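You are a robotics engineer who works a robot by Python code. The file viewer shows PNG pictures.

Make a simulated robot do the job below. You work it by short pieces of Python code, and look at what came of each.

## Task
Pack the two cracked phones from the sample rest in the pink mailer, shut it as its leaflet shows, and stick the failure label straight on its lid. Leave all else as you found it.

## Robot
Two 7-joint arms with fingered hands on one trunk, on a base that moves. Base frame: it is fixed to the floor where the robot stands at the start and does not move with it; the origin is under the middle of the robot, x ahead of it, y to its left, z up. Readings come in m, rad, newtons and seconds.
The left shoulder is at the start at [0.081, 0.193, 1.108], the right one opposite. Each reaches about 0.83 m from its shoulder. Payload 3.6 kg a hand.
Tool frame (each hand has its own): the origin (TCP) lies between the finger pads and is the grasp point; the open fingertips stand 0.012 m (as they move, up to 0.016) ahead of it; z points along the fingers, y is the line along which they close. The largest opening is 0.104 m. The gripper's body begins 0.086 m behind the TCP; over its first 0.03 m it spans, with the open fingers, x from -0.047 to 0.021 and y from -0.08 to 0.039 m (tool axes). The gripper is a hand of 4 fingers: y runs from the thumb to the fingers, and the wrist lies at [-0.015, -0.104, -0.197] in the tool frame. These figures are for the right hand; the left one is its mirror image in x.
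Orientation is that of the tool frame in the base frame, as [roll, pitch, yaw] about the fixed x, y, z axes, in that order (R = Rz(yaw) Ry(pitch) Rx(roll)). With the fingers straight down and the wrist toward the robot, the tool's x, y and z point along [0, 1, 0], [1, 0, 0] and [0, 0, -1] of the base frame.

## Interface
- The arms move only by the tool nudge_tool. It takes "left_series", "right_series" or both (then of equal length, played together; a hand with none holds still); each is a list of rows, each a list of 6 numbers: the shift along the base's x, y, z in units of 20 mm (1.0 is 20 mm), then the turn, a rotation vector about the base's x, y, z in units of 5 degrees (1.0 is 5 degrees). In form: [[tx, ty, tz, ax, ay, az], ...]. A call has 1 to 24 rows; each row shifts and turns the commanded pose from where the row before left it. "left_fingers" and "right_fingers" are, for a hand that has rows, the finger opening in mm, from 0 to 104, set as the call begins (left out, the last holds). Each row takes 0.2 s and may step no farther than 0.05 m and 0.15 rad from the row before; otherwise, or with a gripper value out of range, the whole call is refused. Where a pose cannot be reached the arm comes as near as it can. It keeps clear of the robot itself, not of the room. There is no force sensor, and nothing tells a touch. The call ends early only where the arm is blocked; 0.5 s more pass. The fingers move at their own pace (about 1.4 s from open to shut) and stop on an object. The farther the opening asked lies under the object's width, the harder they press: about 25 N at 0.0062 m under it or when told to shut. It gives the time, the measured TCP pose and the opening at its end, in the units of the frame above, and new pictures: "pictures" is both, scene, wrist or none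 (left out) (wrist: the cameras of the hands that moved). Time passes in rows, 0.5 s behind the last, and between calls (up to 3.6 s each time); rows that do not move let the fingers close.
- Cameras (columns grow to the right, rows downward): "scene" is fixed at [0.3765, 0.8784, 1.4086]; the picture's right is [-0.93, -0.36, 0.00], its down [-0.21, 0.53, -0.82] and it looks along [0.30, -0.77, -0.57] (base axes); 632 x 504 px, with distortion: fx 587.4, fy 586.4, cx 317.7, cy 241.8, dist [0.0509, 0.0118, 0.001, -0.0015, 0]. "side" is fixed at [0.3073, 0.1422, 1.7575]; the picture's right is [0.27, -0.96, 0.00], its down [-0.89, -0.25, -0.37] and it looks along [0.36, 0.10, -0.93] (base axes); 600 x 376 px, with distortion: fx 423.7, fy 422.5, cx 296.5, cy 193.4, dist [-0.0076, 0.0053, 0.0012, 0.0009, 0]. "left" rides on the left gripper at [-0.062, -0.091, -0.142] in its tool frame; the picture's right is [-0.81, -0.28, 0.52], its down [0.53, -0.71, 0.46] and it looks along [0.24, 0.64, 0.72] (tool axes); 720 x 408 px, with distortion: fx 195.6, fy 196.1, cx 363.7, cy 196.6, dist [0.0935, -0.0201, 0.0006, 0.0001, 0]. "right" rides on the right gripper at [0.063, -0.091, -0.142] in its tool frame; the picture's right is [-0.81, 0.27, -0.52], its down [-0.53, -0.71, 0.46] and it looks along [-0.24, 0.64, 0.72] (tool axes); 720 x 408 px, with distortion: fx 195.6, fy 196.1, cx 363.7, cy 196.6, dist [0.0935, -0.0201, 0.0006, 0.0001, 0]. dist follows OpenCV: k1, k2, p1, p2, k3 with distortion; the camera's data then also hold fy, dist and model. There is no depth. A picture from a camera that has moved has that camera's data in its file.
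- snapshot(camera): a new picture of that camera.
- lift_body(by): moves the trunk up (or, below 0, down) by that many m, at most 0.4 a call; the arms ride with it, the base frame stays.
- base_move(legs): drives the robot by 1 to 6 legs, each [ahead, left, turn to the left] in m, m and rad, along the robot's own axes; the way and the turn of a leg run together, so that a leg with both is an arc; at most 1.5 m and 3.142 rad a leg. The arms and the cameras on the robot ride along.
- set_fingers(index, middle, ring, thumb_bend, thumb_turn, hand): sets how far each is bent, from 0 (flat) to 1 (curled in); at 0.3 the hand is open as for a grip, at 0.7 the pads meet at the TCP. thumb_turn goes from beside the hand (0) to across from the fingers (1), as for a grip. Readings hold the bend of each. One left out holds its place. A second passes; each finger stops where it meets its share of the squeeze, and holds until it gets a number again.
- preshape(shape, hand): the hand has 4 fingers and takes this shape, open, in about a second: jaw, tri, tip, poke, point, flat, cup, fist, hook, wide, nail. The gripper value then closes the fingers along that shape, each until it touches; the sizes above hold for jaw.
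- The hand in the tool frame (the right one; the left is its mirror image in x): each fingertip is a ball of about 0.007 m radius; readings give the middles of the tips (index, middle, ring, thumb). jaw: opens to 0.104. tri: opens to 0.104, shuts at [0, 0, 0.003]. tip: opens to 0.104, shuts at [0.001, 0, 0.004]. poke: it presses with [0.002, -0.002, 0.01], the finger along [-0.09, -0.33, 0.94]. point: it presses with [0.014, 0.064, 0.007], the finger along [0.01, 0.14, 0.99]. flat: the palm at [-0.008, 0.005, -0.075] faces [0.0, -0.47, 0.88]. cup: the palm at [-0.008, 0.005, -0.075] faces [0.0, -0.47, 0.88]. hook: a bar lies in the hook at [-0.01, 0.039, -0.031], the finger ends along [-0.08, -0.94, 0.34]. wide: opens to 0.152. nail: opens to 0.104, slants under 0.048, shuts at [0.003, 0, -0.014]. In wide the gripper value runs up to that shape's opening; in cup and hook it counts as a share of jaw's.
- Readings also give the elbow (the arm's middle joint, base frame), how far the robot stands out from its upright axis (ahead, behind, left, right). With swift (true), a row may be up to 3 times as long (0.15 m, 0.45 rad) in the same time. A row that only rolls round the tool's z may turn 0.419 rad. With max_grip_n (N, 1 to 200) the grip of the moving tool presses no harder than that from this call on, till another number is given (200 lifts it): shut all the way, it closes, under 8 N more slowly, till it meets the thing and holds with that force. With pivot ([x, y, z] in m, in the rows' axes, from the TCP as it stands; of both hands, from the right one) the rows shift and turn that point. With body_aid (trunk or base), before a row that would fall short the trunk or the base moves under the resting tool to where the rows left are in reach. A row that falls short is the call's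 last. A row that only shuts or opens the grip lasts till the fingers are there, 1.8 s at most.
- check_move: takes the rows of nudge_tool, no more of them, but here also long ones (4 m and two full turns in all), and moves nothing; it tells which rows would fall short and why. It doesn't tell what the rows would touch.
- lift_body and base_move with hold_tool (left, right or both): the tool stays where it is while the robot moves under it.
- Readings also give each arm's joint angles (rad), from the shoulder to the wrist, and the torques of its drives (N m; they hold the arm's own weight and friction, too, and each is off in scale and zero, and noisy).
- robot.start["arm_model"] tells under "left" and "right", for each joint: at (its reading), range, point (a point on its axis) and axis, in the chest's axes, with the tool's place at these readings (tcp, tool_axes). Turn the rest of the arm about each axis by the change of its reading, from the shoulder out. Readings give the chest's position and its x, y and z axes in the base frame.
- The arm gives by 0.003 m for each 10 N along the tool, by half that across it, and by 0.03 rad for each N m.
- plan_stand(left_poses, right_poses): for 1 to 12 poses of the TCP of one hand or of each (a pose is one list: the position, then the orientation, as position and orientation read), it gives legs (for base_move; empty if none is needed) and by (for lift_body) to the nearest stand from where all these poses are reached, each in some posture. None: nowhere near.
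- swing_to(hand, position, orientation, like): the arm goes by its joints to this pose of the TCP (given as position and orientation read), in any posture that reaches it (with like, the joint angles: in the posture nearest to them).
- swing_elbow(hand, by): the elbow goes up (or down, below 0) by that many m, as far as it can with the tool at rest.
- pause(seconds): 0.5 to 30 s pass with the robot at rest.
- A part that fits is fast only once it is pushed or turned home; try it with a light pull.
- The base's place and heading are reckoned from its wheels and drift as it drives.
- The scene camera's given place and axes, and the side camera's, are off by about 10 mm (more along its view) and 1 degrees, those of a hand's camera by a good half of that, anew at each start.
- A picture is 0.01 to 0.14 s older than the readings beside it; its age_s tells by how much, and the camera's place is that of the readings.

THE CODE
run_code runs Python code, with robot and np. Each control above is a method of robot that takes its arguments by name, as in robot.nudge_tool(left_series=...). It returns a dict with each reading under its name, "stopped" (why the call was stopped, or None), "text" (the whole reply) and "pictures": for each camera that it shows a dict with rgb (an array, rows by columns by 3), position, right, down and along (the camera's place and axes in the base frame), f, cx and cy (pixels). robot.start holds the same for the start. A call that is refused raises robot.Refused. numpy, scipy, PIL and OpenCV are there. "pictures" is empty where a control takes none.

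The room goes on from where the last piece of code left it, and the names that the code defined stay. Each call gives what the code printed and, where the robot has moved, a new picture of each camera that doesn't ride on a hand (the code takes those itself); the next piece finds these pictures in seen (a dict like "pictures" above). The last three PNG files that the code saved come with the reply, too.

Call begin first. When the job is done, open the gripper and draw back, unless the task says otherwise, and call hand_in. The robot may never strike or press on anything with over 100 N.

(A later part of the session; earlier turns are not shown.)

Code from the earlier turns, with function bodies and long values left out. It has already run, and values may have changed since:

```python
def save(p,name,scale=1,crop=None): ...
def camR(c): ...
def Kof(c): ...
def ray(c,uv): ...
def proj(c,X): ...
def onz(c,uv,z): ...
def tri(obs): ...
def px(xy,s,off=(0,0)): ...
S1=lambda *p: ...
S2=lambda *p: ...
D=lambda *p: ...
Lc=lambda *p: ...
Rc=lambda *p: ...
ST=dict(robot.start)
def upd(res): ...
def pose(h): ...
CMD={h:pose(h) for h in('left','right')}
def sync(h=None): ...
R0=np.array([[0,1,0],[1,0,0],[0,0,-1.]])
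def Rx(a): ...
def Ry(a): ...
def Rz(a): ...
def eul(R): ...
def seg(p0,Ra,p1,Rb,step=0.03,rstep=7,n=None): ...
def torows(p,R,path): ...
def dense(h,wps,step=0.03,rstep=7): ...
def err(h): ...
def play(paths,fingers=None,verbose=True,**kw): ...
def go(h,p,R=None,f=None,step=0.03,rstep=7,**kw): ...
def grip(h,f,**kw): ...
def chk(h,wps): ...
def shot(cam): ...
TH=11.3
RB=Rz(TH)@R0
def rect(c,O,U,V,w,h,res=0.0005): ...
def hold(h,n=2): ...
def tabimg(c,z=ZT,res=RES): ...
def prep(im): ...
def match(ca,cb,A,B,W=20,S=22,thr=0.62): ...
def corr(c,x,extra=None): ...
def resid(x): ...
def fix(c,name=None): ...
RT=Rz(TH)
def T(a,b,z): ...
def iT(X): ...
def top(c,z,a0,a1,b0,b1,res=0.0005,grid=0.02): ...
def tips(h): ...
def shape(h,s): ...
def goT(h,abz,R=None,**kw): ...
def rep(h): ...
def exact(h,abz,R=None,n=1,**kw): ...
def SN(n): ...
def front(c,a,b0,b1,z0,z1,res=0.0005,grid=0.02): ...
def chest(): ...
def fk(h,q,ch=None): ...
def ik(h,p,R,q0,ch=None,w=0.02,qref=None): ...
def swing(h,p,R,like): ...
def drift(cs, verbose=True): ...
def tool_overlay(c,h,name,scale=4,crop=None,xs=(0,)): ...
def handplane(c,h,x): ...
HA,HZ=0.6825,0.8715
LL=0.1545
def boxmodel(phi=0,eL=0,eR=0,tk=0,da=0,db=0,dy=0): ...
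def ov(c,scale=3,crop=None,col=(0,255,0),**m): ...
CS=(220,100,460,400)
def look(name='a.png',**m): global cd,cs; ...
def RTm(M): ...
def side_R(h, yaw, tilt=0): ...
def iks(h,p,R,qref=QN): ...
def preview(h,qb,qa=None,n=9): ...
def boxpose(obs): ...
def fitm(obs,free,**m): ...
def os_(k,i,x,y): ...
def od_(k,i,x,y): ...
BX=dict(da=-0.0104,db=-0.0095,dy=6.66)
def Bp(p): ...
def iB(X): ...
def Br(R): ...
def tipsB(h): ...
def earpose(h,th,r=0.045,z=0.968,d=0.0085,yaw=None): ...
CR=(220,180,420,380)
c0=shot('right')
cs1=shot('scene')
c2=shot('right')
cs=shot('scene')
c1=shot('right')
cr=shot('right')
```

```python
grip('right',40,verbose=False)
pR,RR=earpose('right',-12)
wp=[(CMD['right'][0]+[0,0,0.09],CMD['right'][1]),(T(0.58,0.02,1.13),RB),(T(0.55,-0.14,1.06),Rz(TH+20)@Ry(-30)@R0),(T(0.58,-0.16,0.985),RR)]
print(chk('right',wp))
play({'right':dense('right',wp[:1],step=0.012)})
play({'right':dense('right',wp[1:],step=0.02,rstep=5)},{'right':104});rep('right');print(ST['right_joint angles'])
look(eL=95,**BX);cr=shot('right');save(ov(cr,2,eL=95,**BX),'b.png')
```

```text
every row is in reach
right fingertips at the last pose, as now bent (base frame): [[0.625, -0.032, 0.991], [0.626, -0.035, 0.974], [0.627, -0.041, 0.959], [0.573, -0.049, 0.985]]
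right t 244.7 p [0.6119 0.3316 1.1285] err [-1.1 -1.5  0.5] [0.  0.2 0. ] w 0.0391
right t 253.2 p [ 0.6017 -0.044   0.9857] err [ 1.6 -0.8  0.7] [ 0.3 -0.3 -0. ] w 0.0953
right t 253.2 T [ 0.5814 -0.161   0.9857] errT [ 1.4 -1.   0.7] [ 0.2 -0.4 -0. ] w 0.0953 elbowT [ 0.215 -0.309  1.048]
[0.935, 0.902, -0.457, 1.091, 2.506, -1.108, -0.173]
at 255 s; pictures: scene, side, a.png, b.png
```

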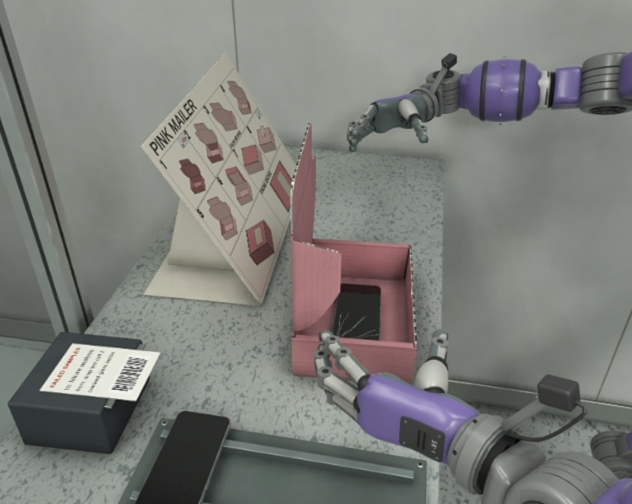

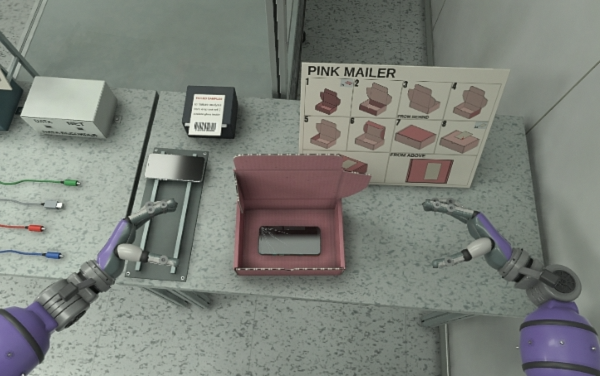

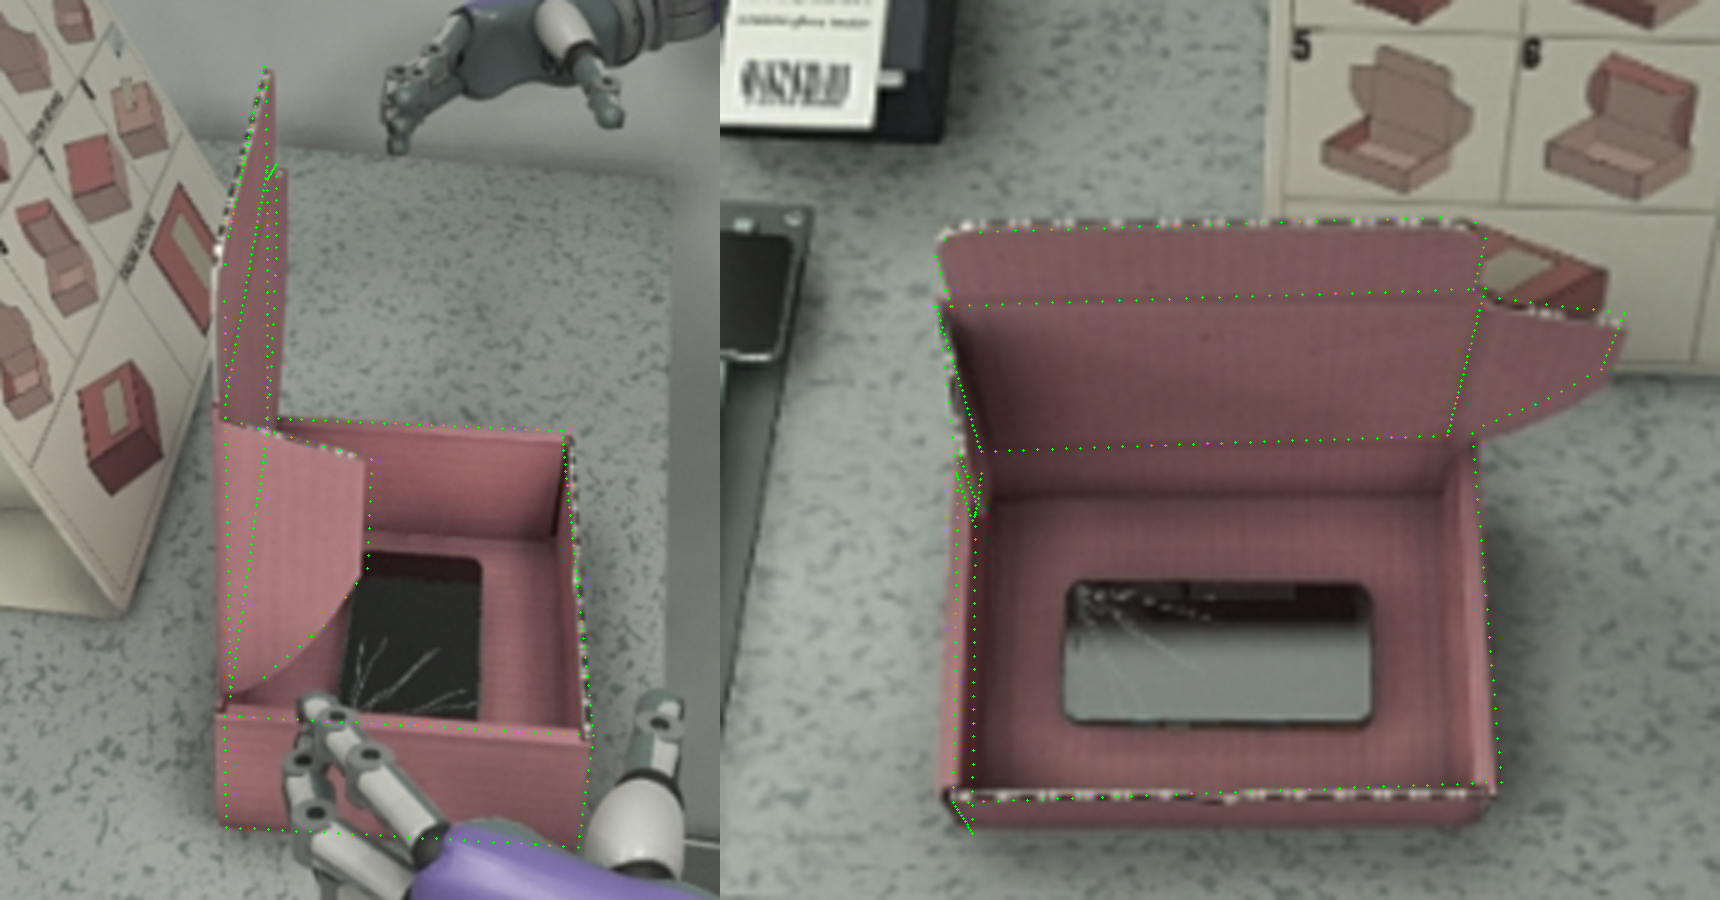

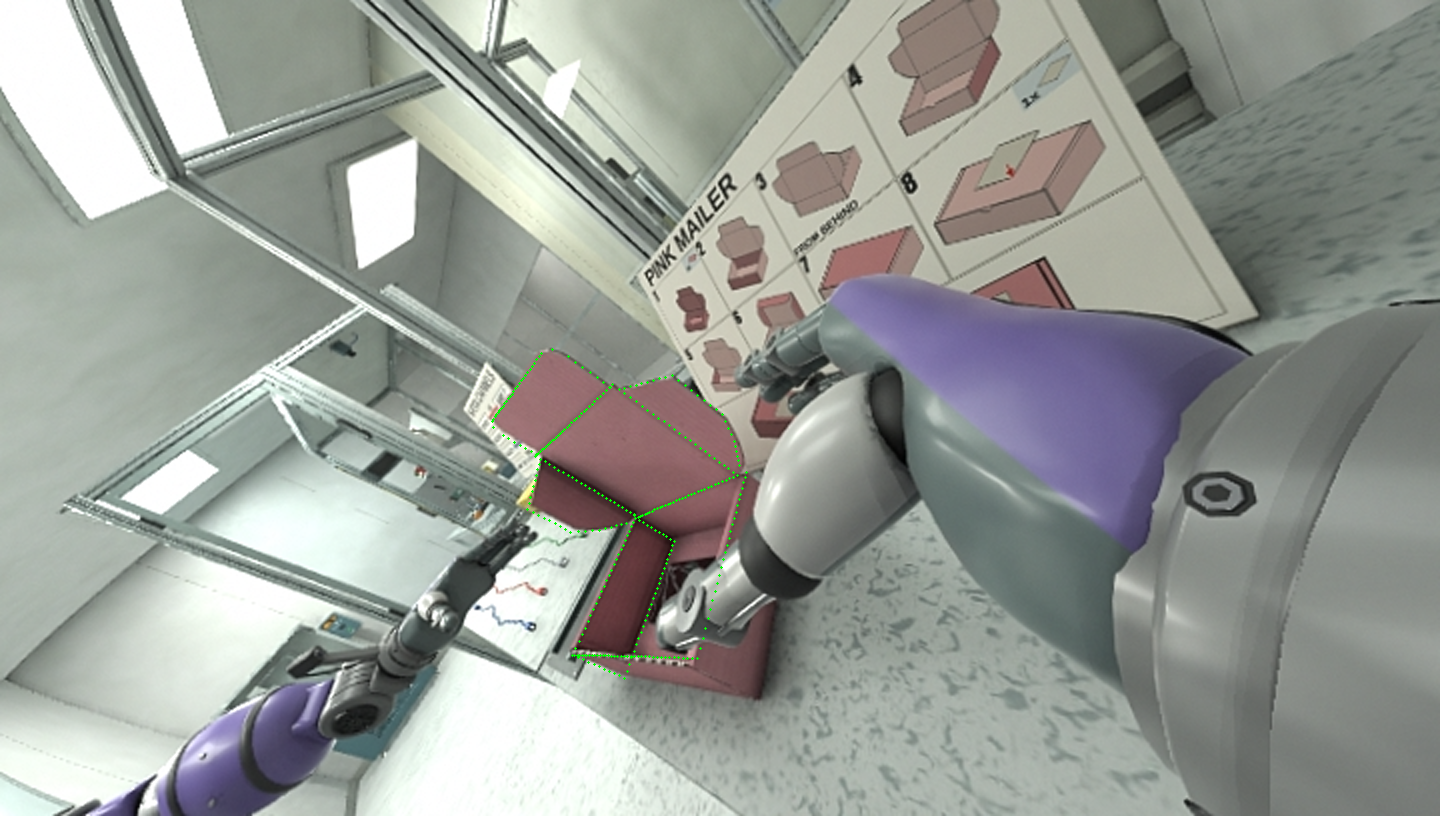

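```python
m=fitm([os_('rim',2,572,434),os_('rim',1,590,743),os_('rim',0,217,712),os_('low',1,219,822),od_('rim',1,940,791),od_('rim',2,1496,796),od_('eR',4,1627,328),os_('eR',4,287,171),os_('eL',4,363,460),os_('eL',3,360,576)],['da','db','dy','eL','phi'],eL=95,**BX)
BX={k:m[k] for k in BX}
wp=[(T(0.53,0.38,1.07),Rz(TH-20)@Ry(-30)@R0),(T(0.57,0.25,1.135),RB),(Bp((0.686,0.041,1.135)),Br(RB)),(Bp((0.686,0.041,1.04)),Br(RB))]
print(chk('left',wp))
```

```text
{'eL': 92.1358, 'da': -0.0119, 'db': -0.008, 'dy': 4.5937, 'phi': -0.4588} res [-0.1  0.6 -1.  -0.3  0.3  0.4  0.4  0.8  0.5  1.  -1.  -0.2  0.2 -0.2  0.2 -2.5 -0.   1.1 -0.  -1. ]
every row is in reach
left fingertips at the last pose, as now bent (base frame): [[0.719, 0.183, 1.035], [0.714, 0.199, 1.034], [0.711, 0.215, 1.038], [0.604, 0.156, 1.036]]
at 257 s; pictures: scene, side
```

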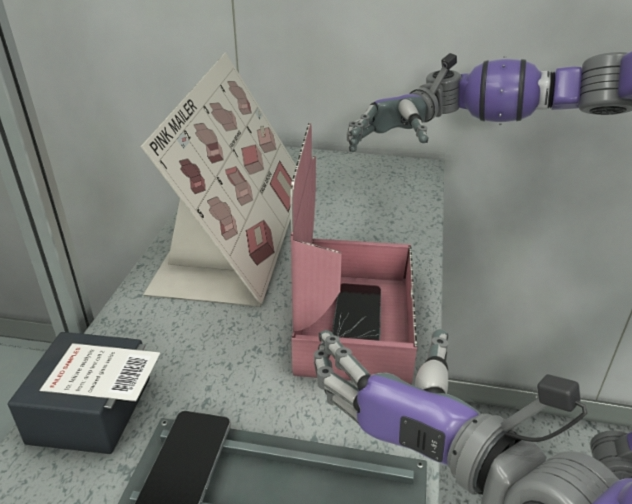

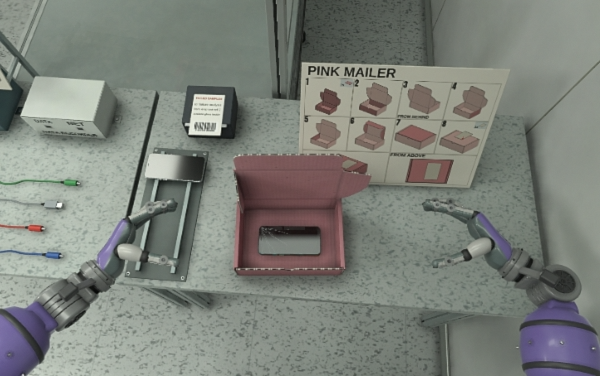

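```python
play({'left':dense('left',wp[:3],step=0.02,rstep=5)},{'left':40});rep('left')
go('left',Bp((0.686,0.041,1.038)),Br(RB),step=0.012);print(tipsB('left'),ST['left_joint angles'])
p0,RR=earpose('right',-12,r=0.047)
wp=[(p0+Bp((0,-0.06,0))-Bp((0,0,0)),RR),(p0,RR)]
print(chk('right',wp+[earpose('right',t,r=0.045) for t in range(0,131,20)]))
play({'right':dense('right',wp[:1],step=0.015)},{'right':104});rep('right');print(tipsB('right'))
look(eL=95,**BX);cl=shot('left');save(ov(cl,2,eL=95,**BX),'b.png')
```

```text
left t 267.5 p [0.6623 0.1716 1.1317] err [ 2.8 -0.8 -3.3] [-0.4  0.2  0.3] w 0.04
left t 267.5 T [0.6831 0.0385 1.1317] errT [ 2.6 -1.3 -3.3] [-0.3  0.3  0.3] w 0.04 elbowT [0.379 0.255 1.31 ]
left t 269.7 p [0.6607 0.1719 1.0353] err [ 1.2 -0.5 -2.7] [-0.3 -0.   0.3] w 0.04
[[0.7138 0.034  1.0316]
 [0.7144 0.0512 1.0306]
 [0.7148 0.0672 1.0351]
 [0.6589 0.0395 1.0326]] [2.115, -0.037, -1.669, 0.983, 1.129, -1.267, 1.194]
every row is in reach
right fingertips at the last pose, as now bent (base frame): [[0.616, 0.153, 0.985], [0.617, 0.152, 0.968], [0.619, 0.147, 0.952], [0.5, 0.142, 0.981]]
right t 271.8 p [0.651  0.0366 0.9819] err [-0.3 -2.3  2.5] [0.4 0.1 0.1] w 0.0953
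right t 271.8 T [ 0.6456 -0.0917  0.9819] errT [-0.7 -2.2  2.5] [ 0.4 -0.   0.1] w 0.0953 elbowT [ 0.266 -0.267  1.033]
[[ 0.6988 -0.0857  0.9869]
 [ 0.6999 -0.0869  0.9709]
 [ 0.7006 -0.0917  0.9536]
 [ 0.5816 -0.0833  0.9832]]
at 273 s; pictures: scene, side, a.png, b.png
```

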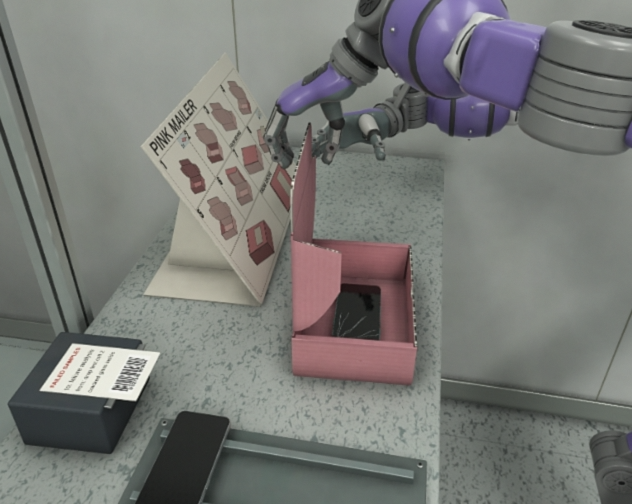

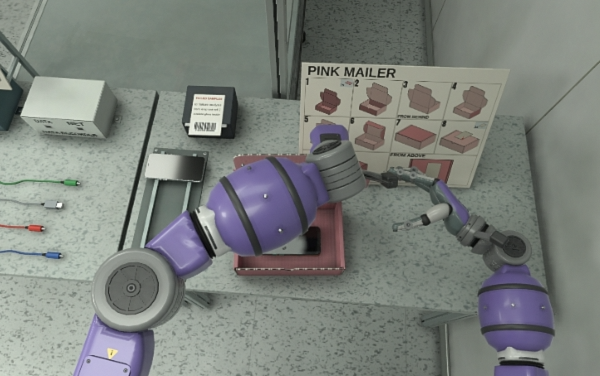

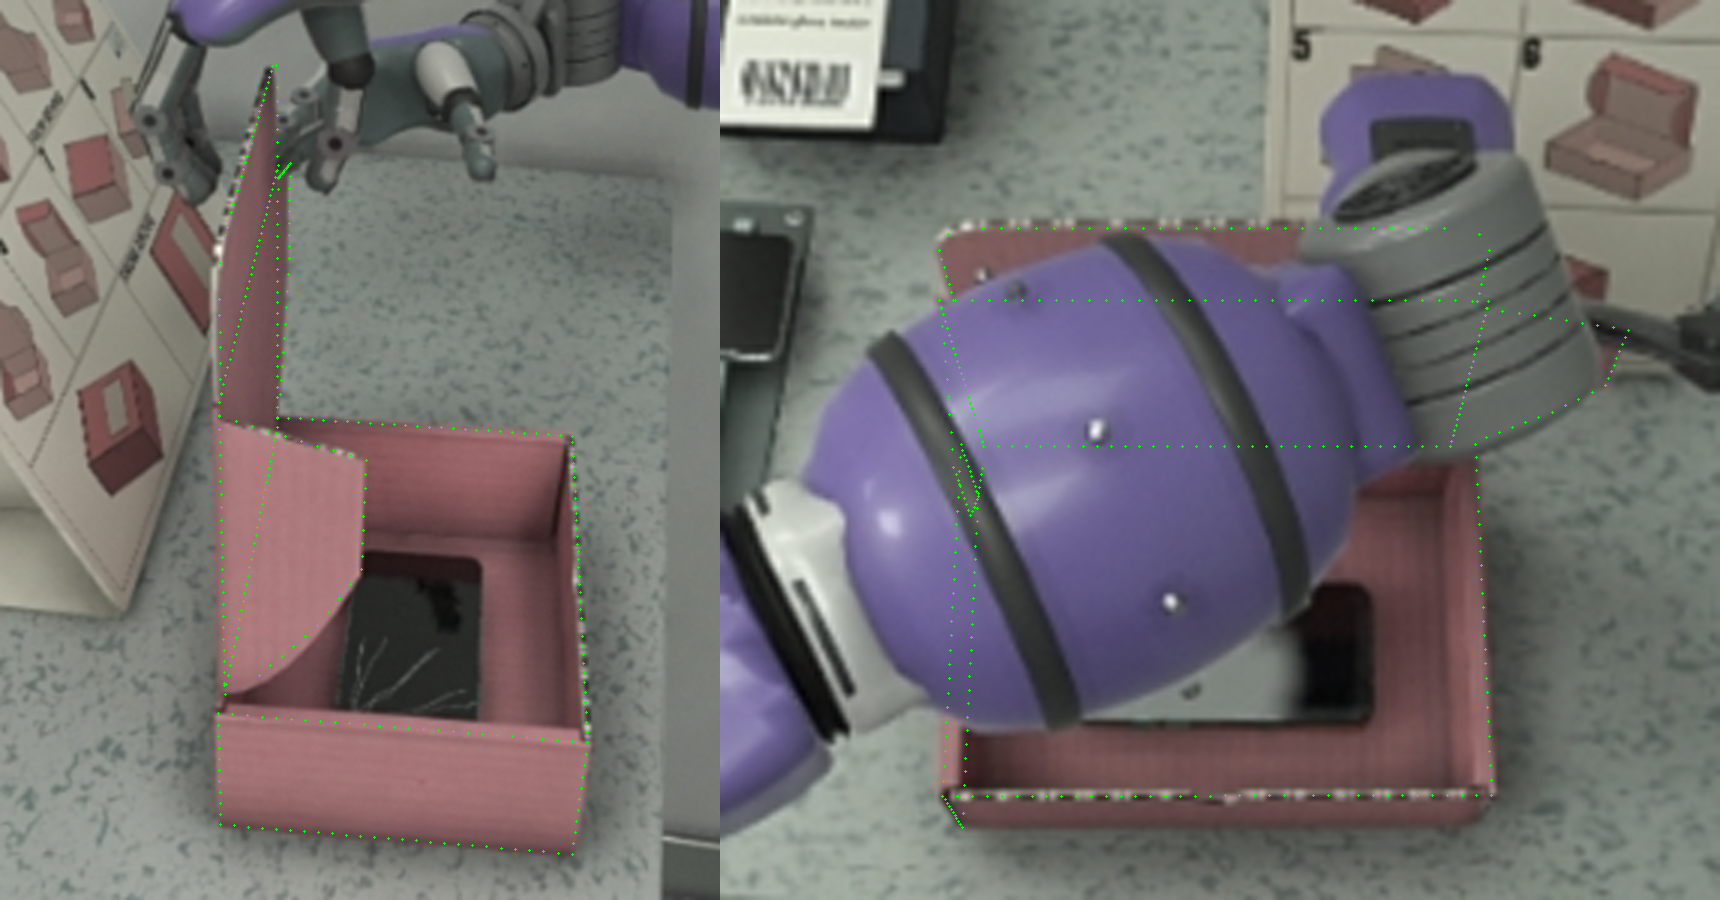

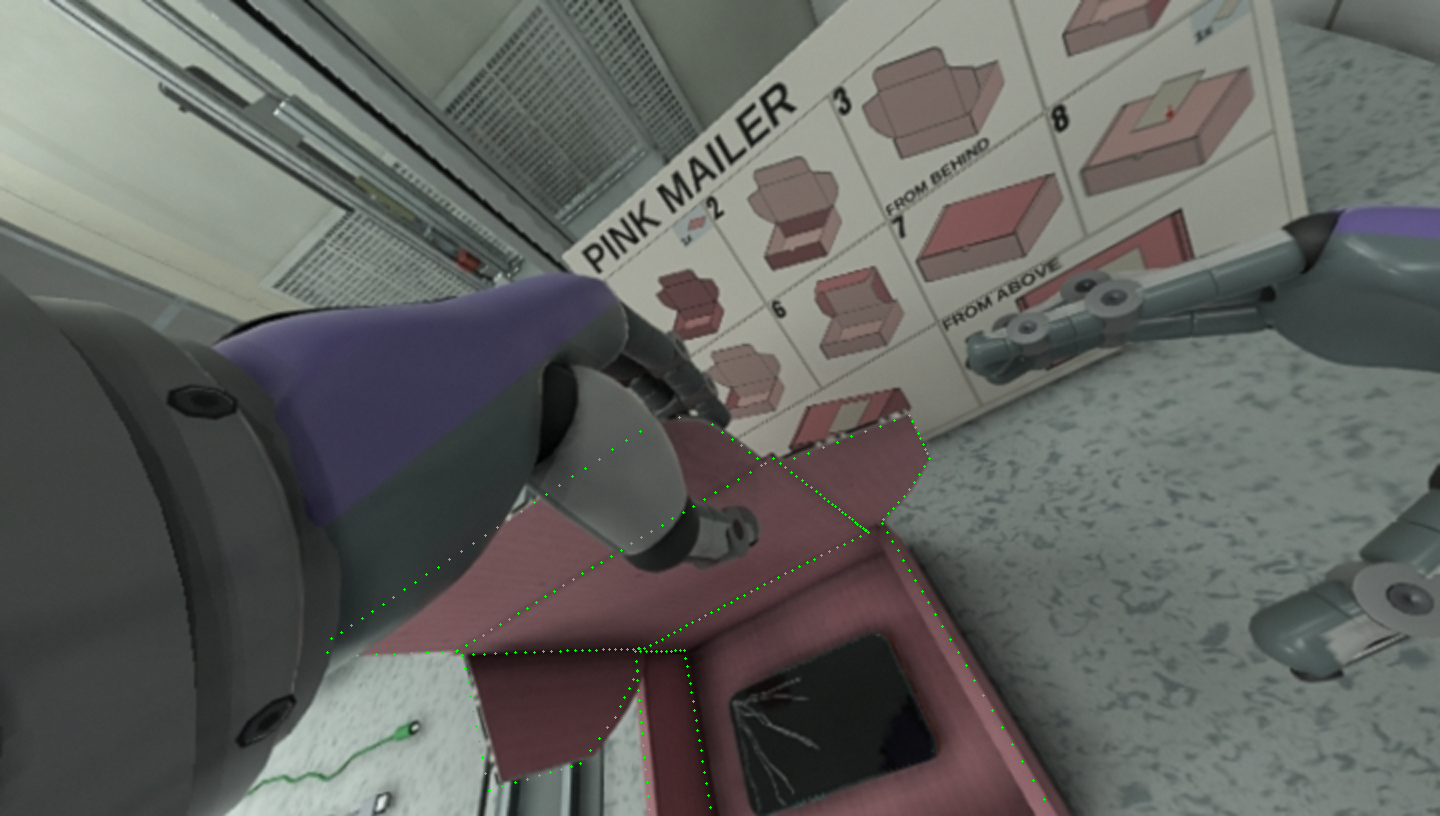

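```python
go('left',Bp((0.685,0.042,1.040)),Br(RB),verbose=False)
grip('left',0,max_grip_n=16);hold('left',2);print(tipsB('left'))
go('right',*earpose('right',-12,r=0.047,z=0.966),step=0.012)
play({'right':[earpose('right',t,z=0.966,r=np.interp(t,[30,80],[0.047,0.042])) for t in np.arange(-8,73,4.0)]});print(tipsB('right'))
look(eL=95,eR=72,**BX);cl=shot('left');save(ov(cl,2,eL=95,eR=72,**BX),'b.png')
```

```text
left t 278.4 p [0.66   0.1731 1.0364] err [ 1.7  0.1 -3.6] [-0.2  0.1  0.2] w 0.0006
[[0.6897 0.0352 1.0326]
 [0.6899 0.0532 1.0332]
 [0.6905 0.0691 1.0357]
 [0.6767 0.0416 1.0343]]
right t 280.8 p [0.6353 0.0948 0.978 ] err [ 0.5 -1.8  0.6] [0.4 0.1 0.1] w 0.0954
right t 285.6 p [0.576  0.1046 0.9773] err [ 2.8 -4.4 -0.1] [ 0.4 -0.2 -0.5] w 0.0931
[[ 0.6451 -0.0062  0.9825]
 [ 0.6461 -0.0074  0.9665]
 [ 0.6464 -0.0124  0.9492]
 [ 0.5289  0.0091  0.9784]]
at 287 s; pictures: scene, side, a.png, b.png
```

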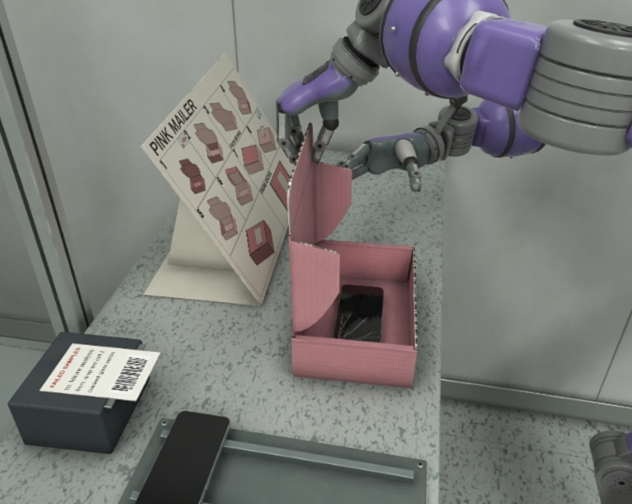

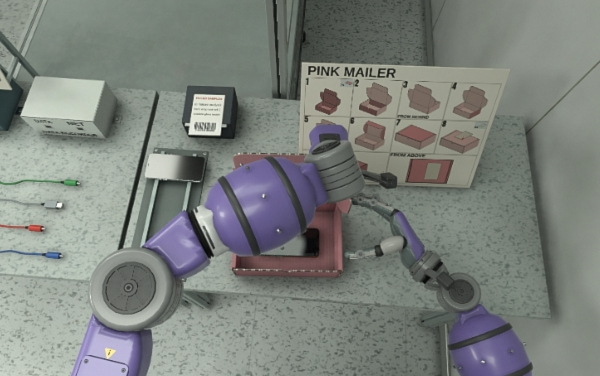

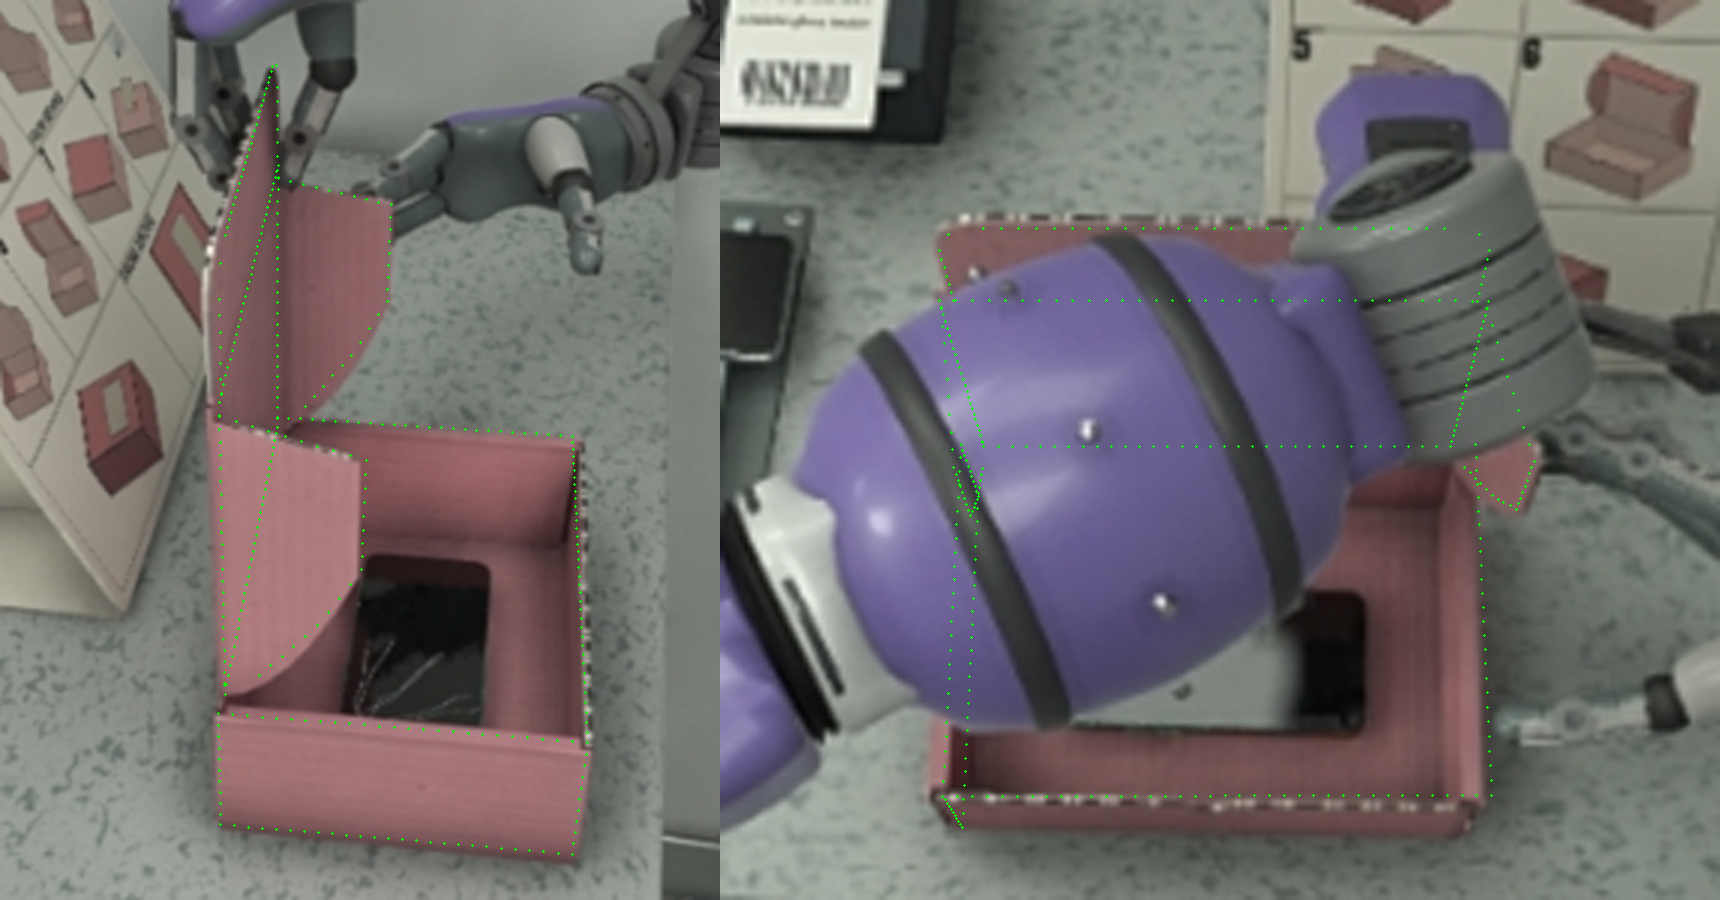

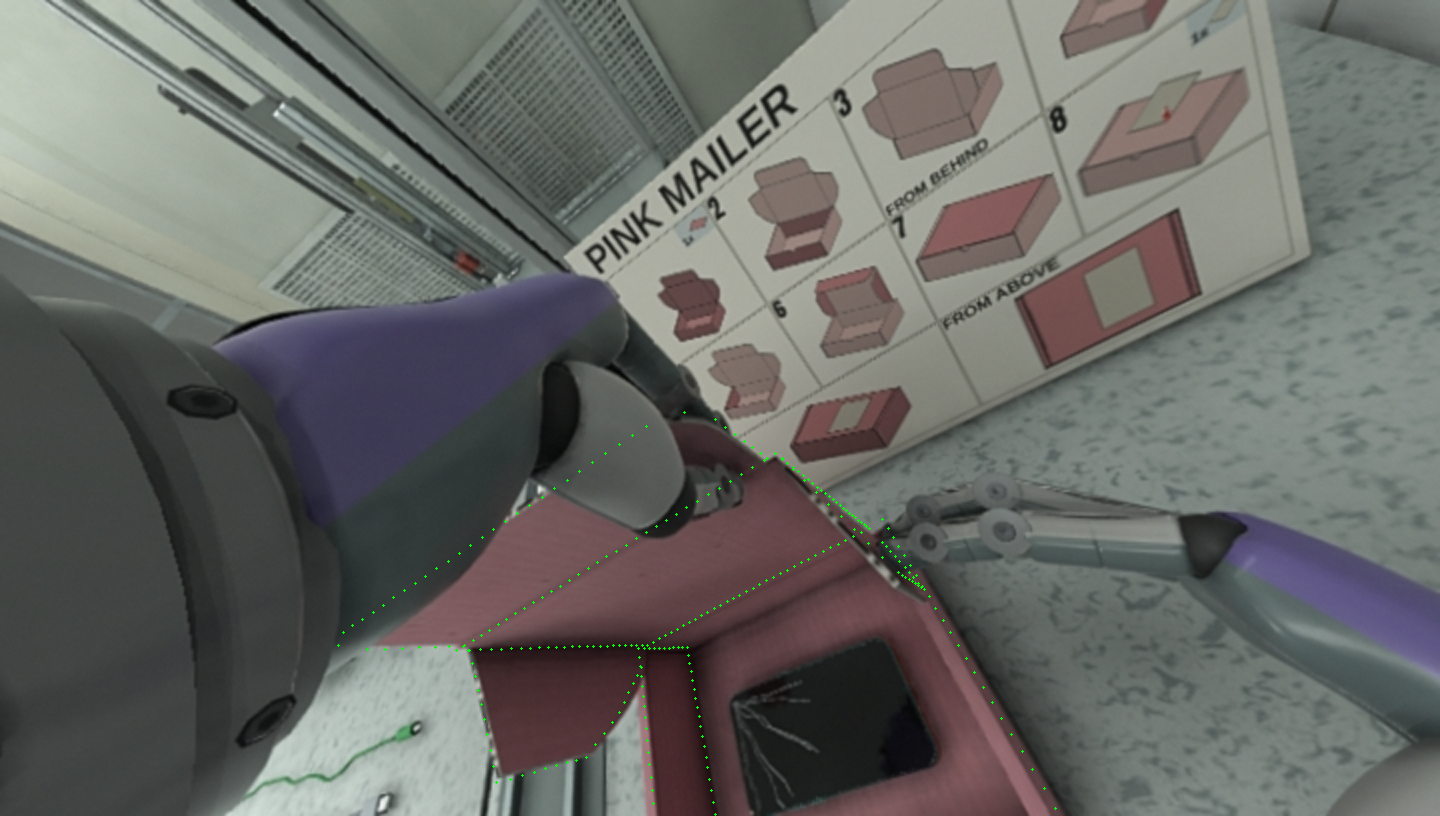

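```python
play({'right':[earpose('right',t,z=0.966,r=0.042) for t in np.arange(76,129,4.0)]});print(tipsB('right'))
upd(robot.pause(seconds=15));c1=shot('left')
play({'right':[earpose('right',t,z=0.966,r=0.042) for t in np.arange(124,67,-4.0)]})
cl=shot('left');look(eL=95,eR=95,**BX)
CL=(300,180,500,380)
save(np.hstack([ov(c1,4,CL,eR=126,eL=95,**BX),ov(cl,4,CL,eR=95,eL=95,**BX)]),'b.png')
```

```text
right t 292.4 p [0.5629 0.1494 0.9772] err [ 1.7 -3.1 -0.2] [ 0.1 -0.3 -0.4] w 0.0949
[[0.6404 0.0376 0.9828]
 [0.6451 0.0344 0.9663]
 [0.645  0.0296 0.9492]
 [0.5296 0.0594 0.9769]]
right t 311.2 p [0.5774 0.1044 0.9792] err [ 1.3 -2.7  1.8] [ 0.2  0.1 -0.3] w 0.0949
at 312 s; pictures: scene, side, a.png, b.png
```

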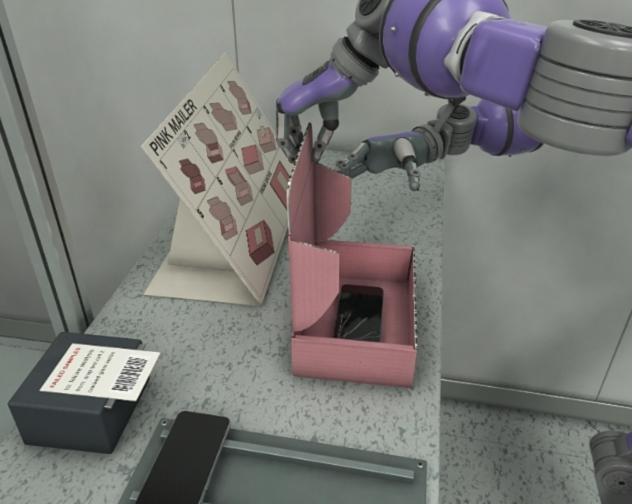

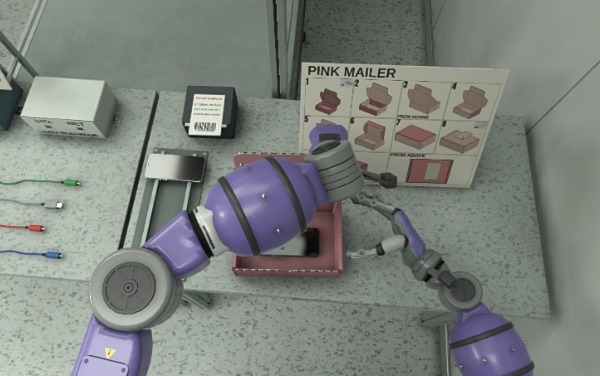

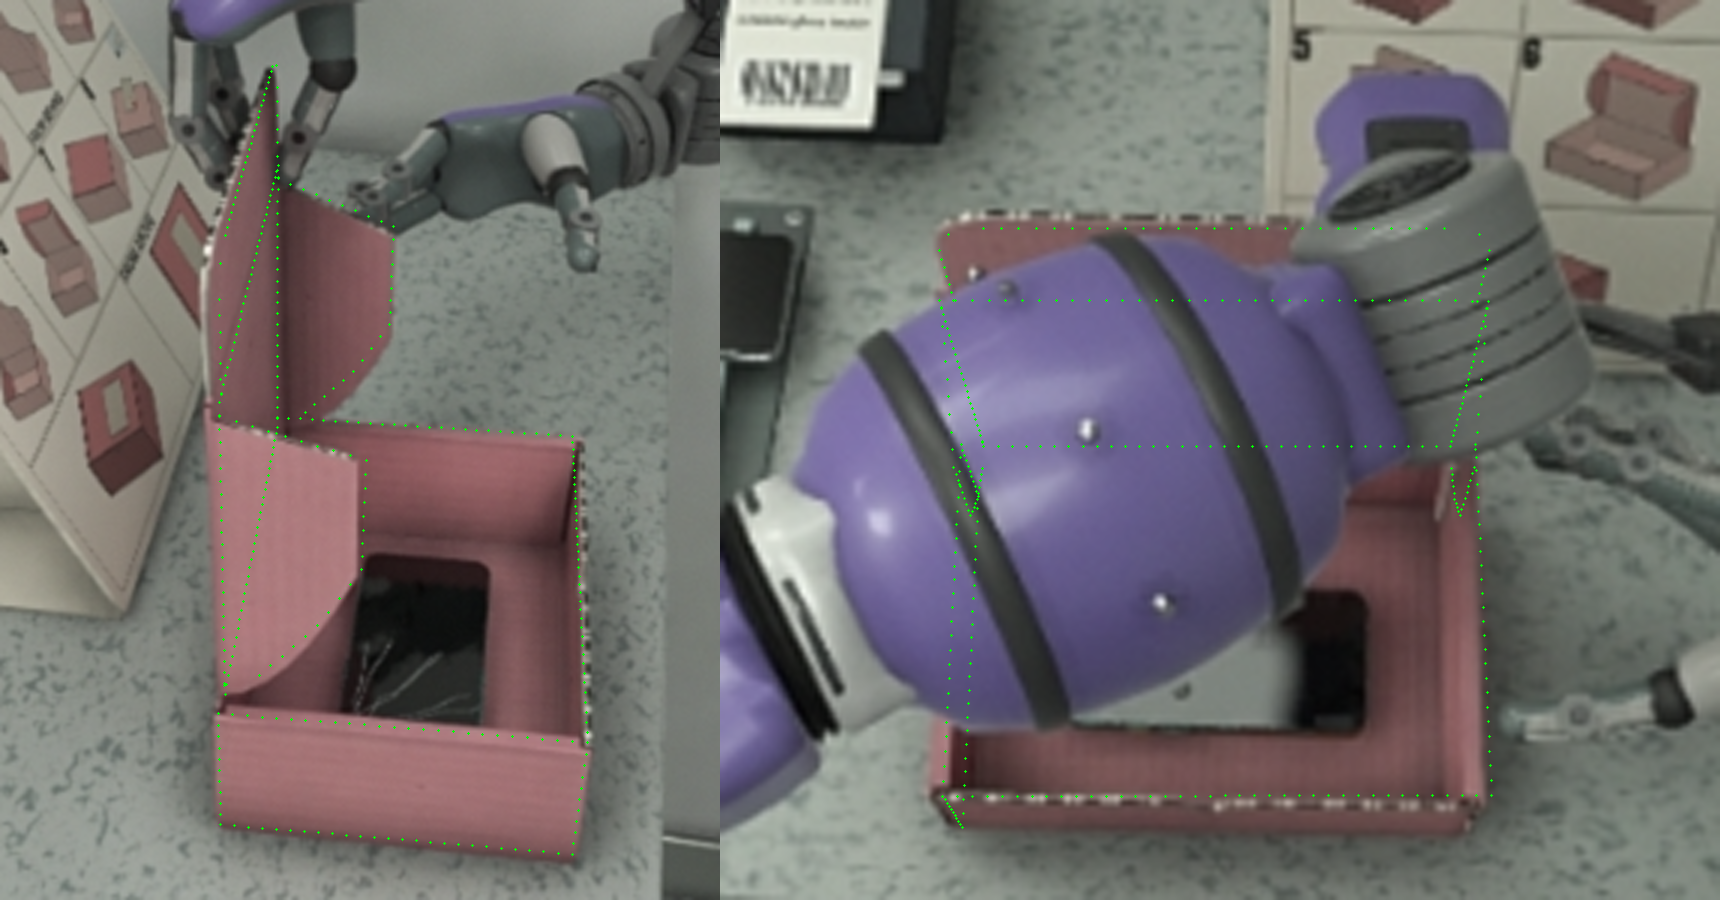

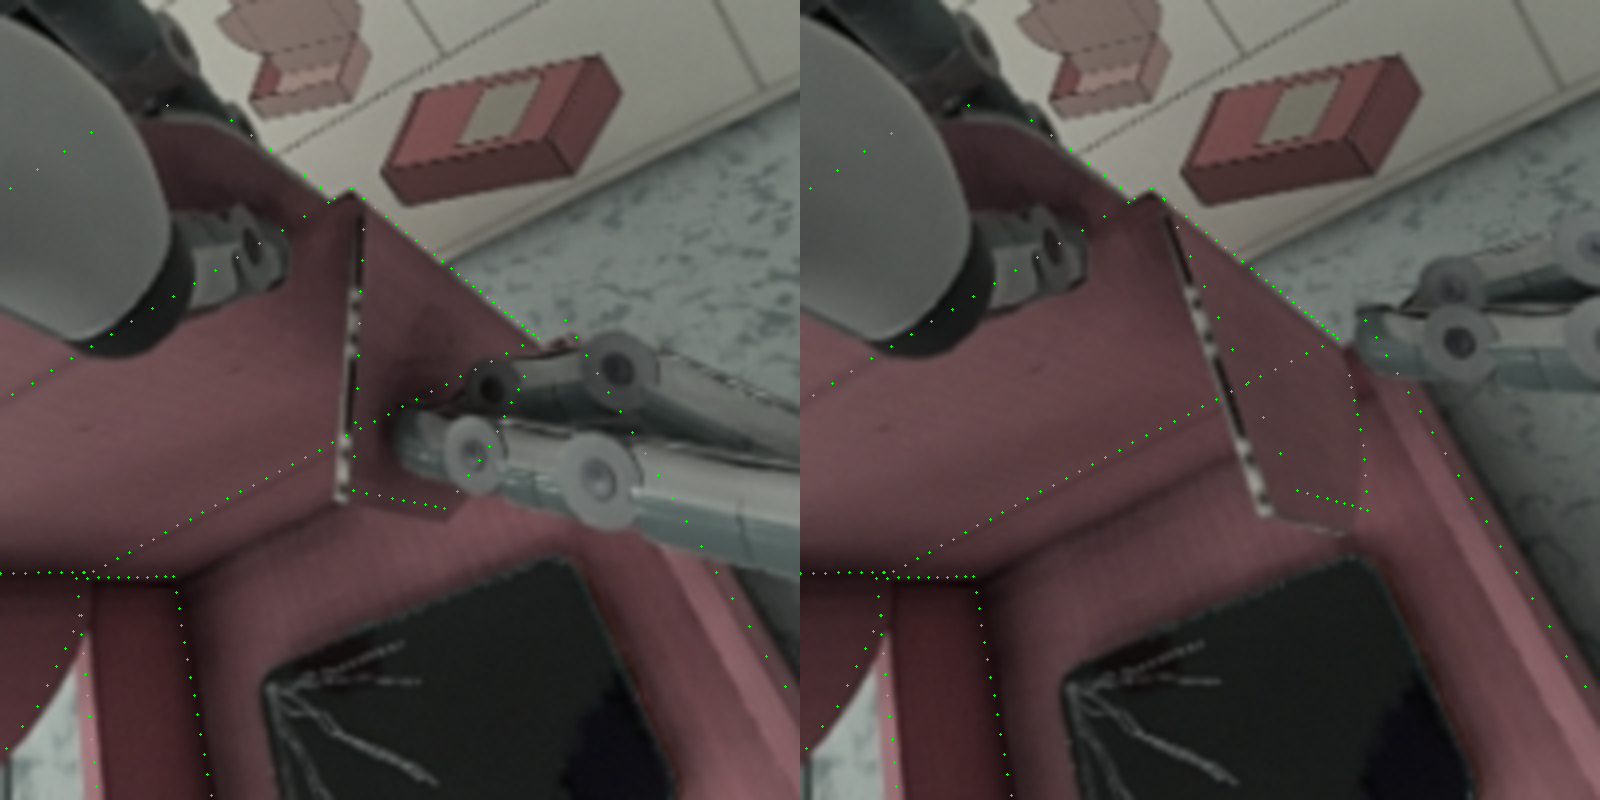

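```python
go('right',CMD['right'][0]+T(-0.01,-0.11,0.01),step=0.02)
grip('left',30,verbose=False)
go('left',Bp((0.685,0.118,1.075)),Br(RB),step=0.015)
look(eL=95,eR=100,**BX);cr=shot('right');save(ov(cr,3,(180,130,480,400),eL=95,eR=100,**BX),'b.png')
def un(phi):
    s,c=np.sin(np.radians(phi)),np.cos(np.radians(phi));return np.array([-s,0,c]),np.array([-c,0,-s])
def pitchR(ps): return Br(RT@Ry(-ps)@R0)
def tuckpose(th,r=0.045,phi=0,b=0.118,ps=None):
    u,n=un(phi);d,_=un(phi+th);P=np.array([HA,b,HZ])+LL*u+r*d
    R=pitchR(np.interp(th,[0,20,70,100],[0,24,70,88]) if ps is None else ps)
    return Bp(P)-R@[0,-0.003,0.0035],R
print(chk('left',[tuckpose(t) for t in range(0,101,10)]),ST['left_joint angles'])
```

```text
right t 315.5 p [ 0.5887 -0.0051  0.9895] err [ 0.9 -2.4  2.1] [ 0.   0.1 -0.5] w 0.0949
left t 318.9 p [0.6399 0.2479 1.0716] err [ 2.5  1.8 -3.4] [-0.4 -0.1  0.4] w 0.0296
every row is in reach
left fingertips at the last pose, as now bent (base frame): [[0.597, 0.228, 1.04], [0.592, 0.244, 1.04], [0.584, 0.26, 1.041], [0.592, 0.233, 0.995]] [2.147, 0.223, -1.614, 1.253, 1.127, -1.325, 1.175]
at 321 s; pictures: scene, side, a.png, b.png
```

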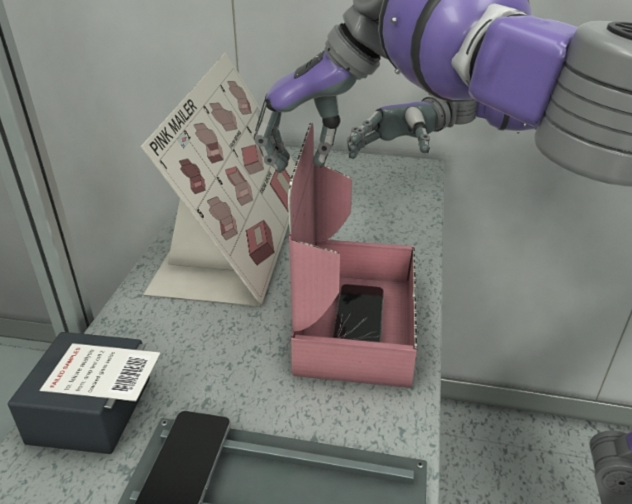

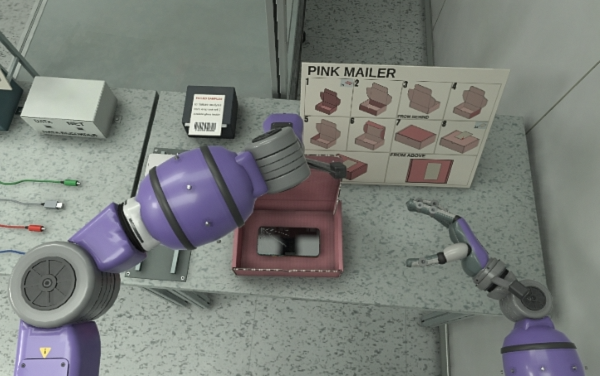

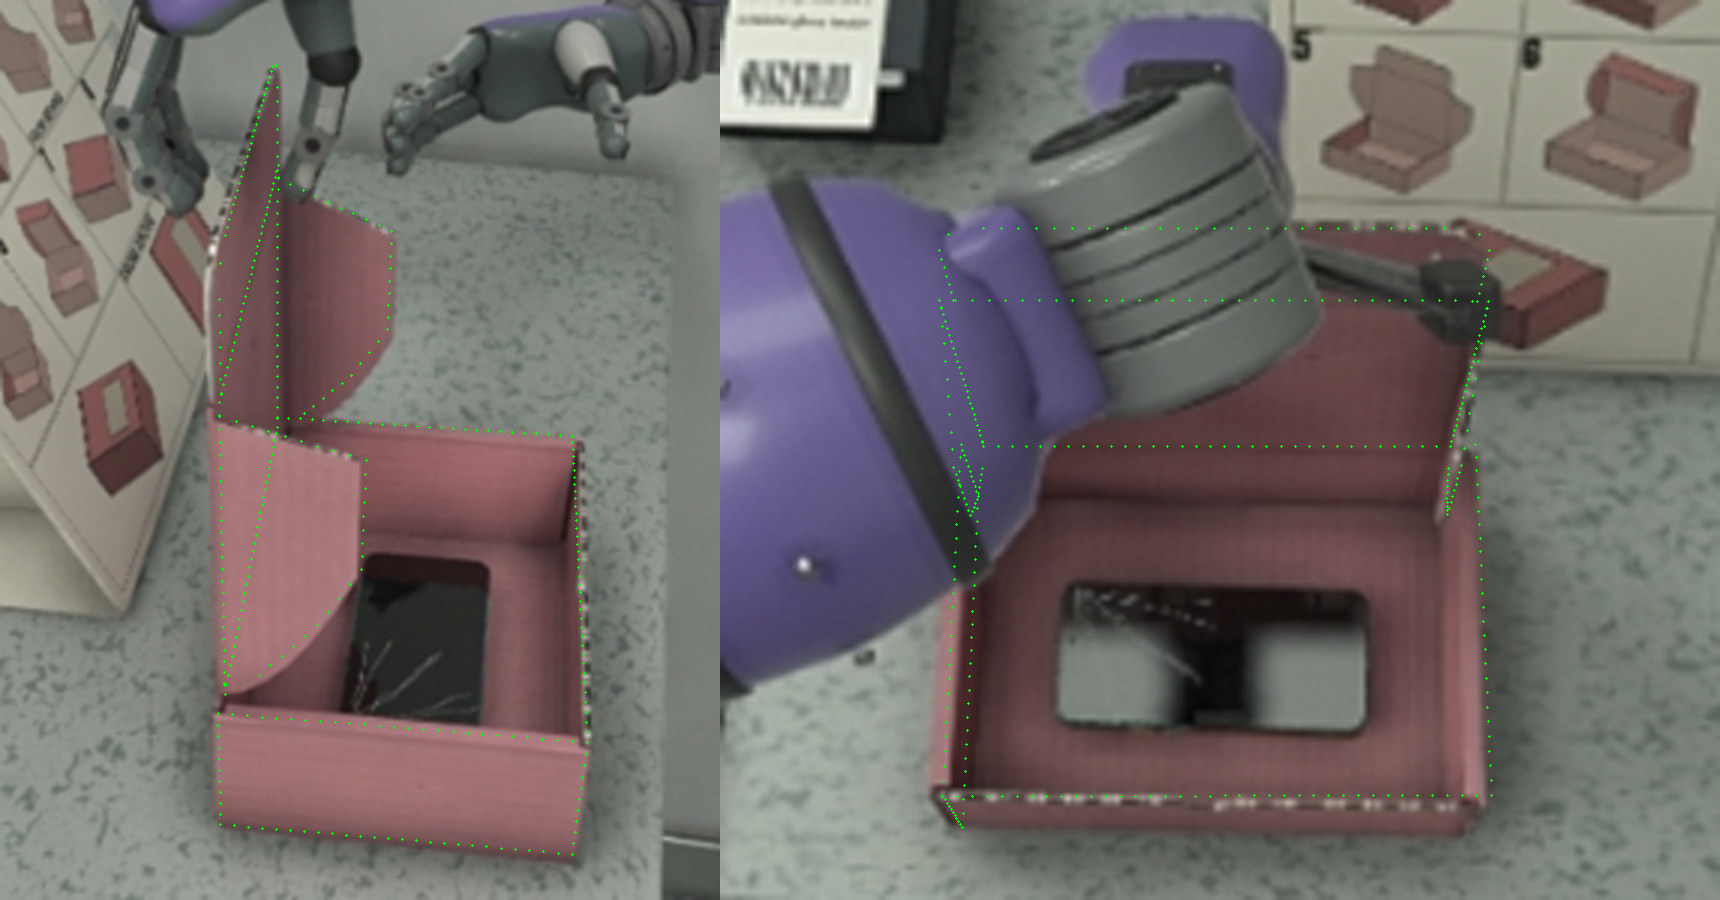

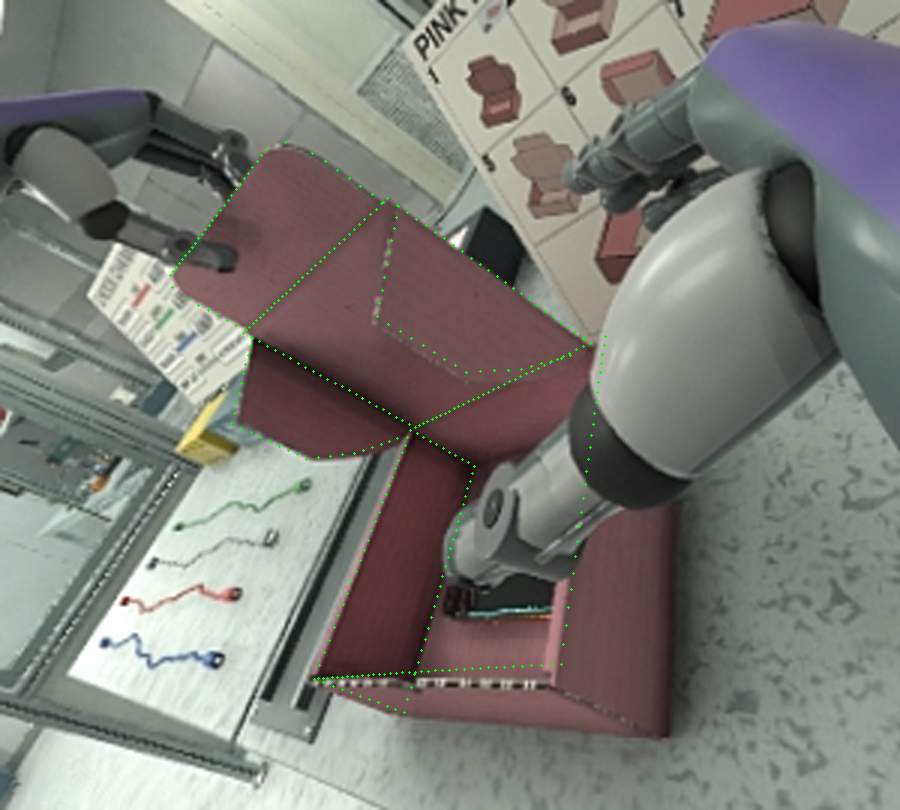

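```python
m=fitm([os_('rim',2,583,440),os_('rim',1,590,751),os_('rim',0,219,714),os_('low',1,220,824),od_('rim',1,929,791),od_('rim',2,1485,805),os_('eR',4,397,236),os_('eL',4,359,461),os_('eL',3,358,576),os_('lid',1,208,407)],['da','db','dy','eL','eR','phi'],eL=95,eR=100,**BX)
BX={k:m[k] for k in BX}
res=upd(robot.swing_elbow(hand='left',by=-0.12));print(res['stopped'],ST['left_joint angles'],iT(ST['left_elbow']));sync('left')
go('left',*tuckpose(0,phi=-0.5));print(tipsB('left'))
print(chk('left',[tuckpose(t) for t in range(0,101,10)]))
```

```text
{'eL': 93.0073, 'eR': 103.0948, 'da': -0.015, 'db': -0.0052, 'dy': 3.1988, 'phi': -1.3029} res [-0.   0.6 -0.7 -0.2 -0.4  0.3  0.1  0.7  0.3  1.  -1.   0.7 -0.9 -0.6 -0.   0.8  0.1 -0.8  0.8 -1.5]
None [1.714, 0.068, -0.848, 1.253, 0.478, -1.689, 0.831] [0.3959 0.314  1.1358]
left t 325.6 p [0.6345 0.2445 1.0742] err [-1.9 -2.4 -0.3] [ 0.1 -0.2 -0.4] w 0.0296
[[0.707  0.1093 1.0699]
 [0.7065 0.127  1.0706]
 [0.7078 0.1439 1.0742]
 [0.6617 0.1168 1.0715]]
every row is in reach
left fingertips at the last pose, as now bent (base frame): [[0.59, 0.228, 1.044], [0.586, 0.244, 1.044], [0.578, 0.26, 1.045], [0.586, 0.233, 0.999]]
at 326 s; pictures: scene, side
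```

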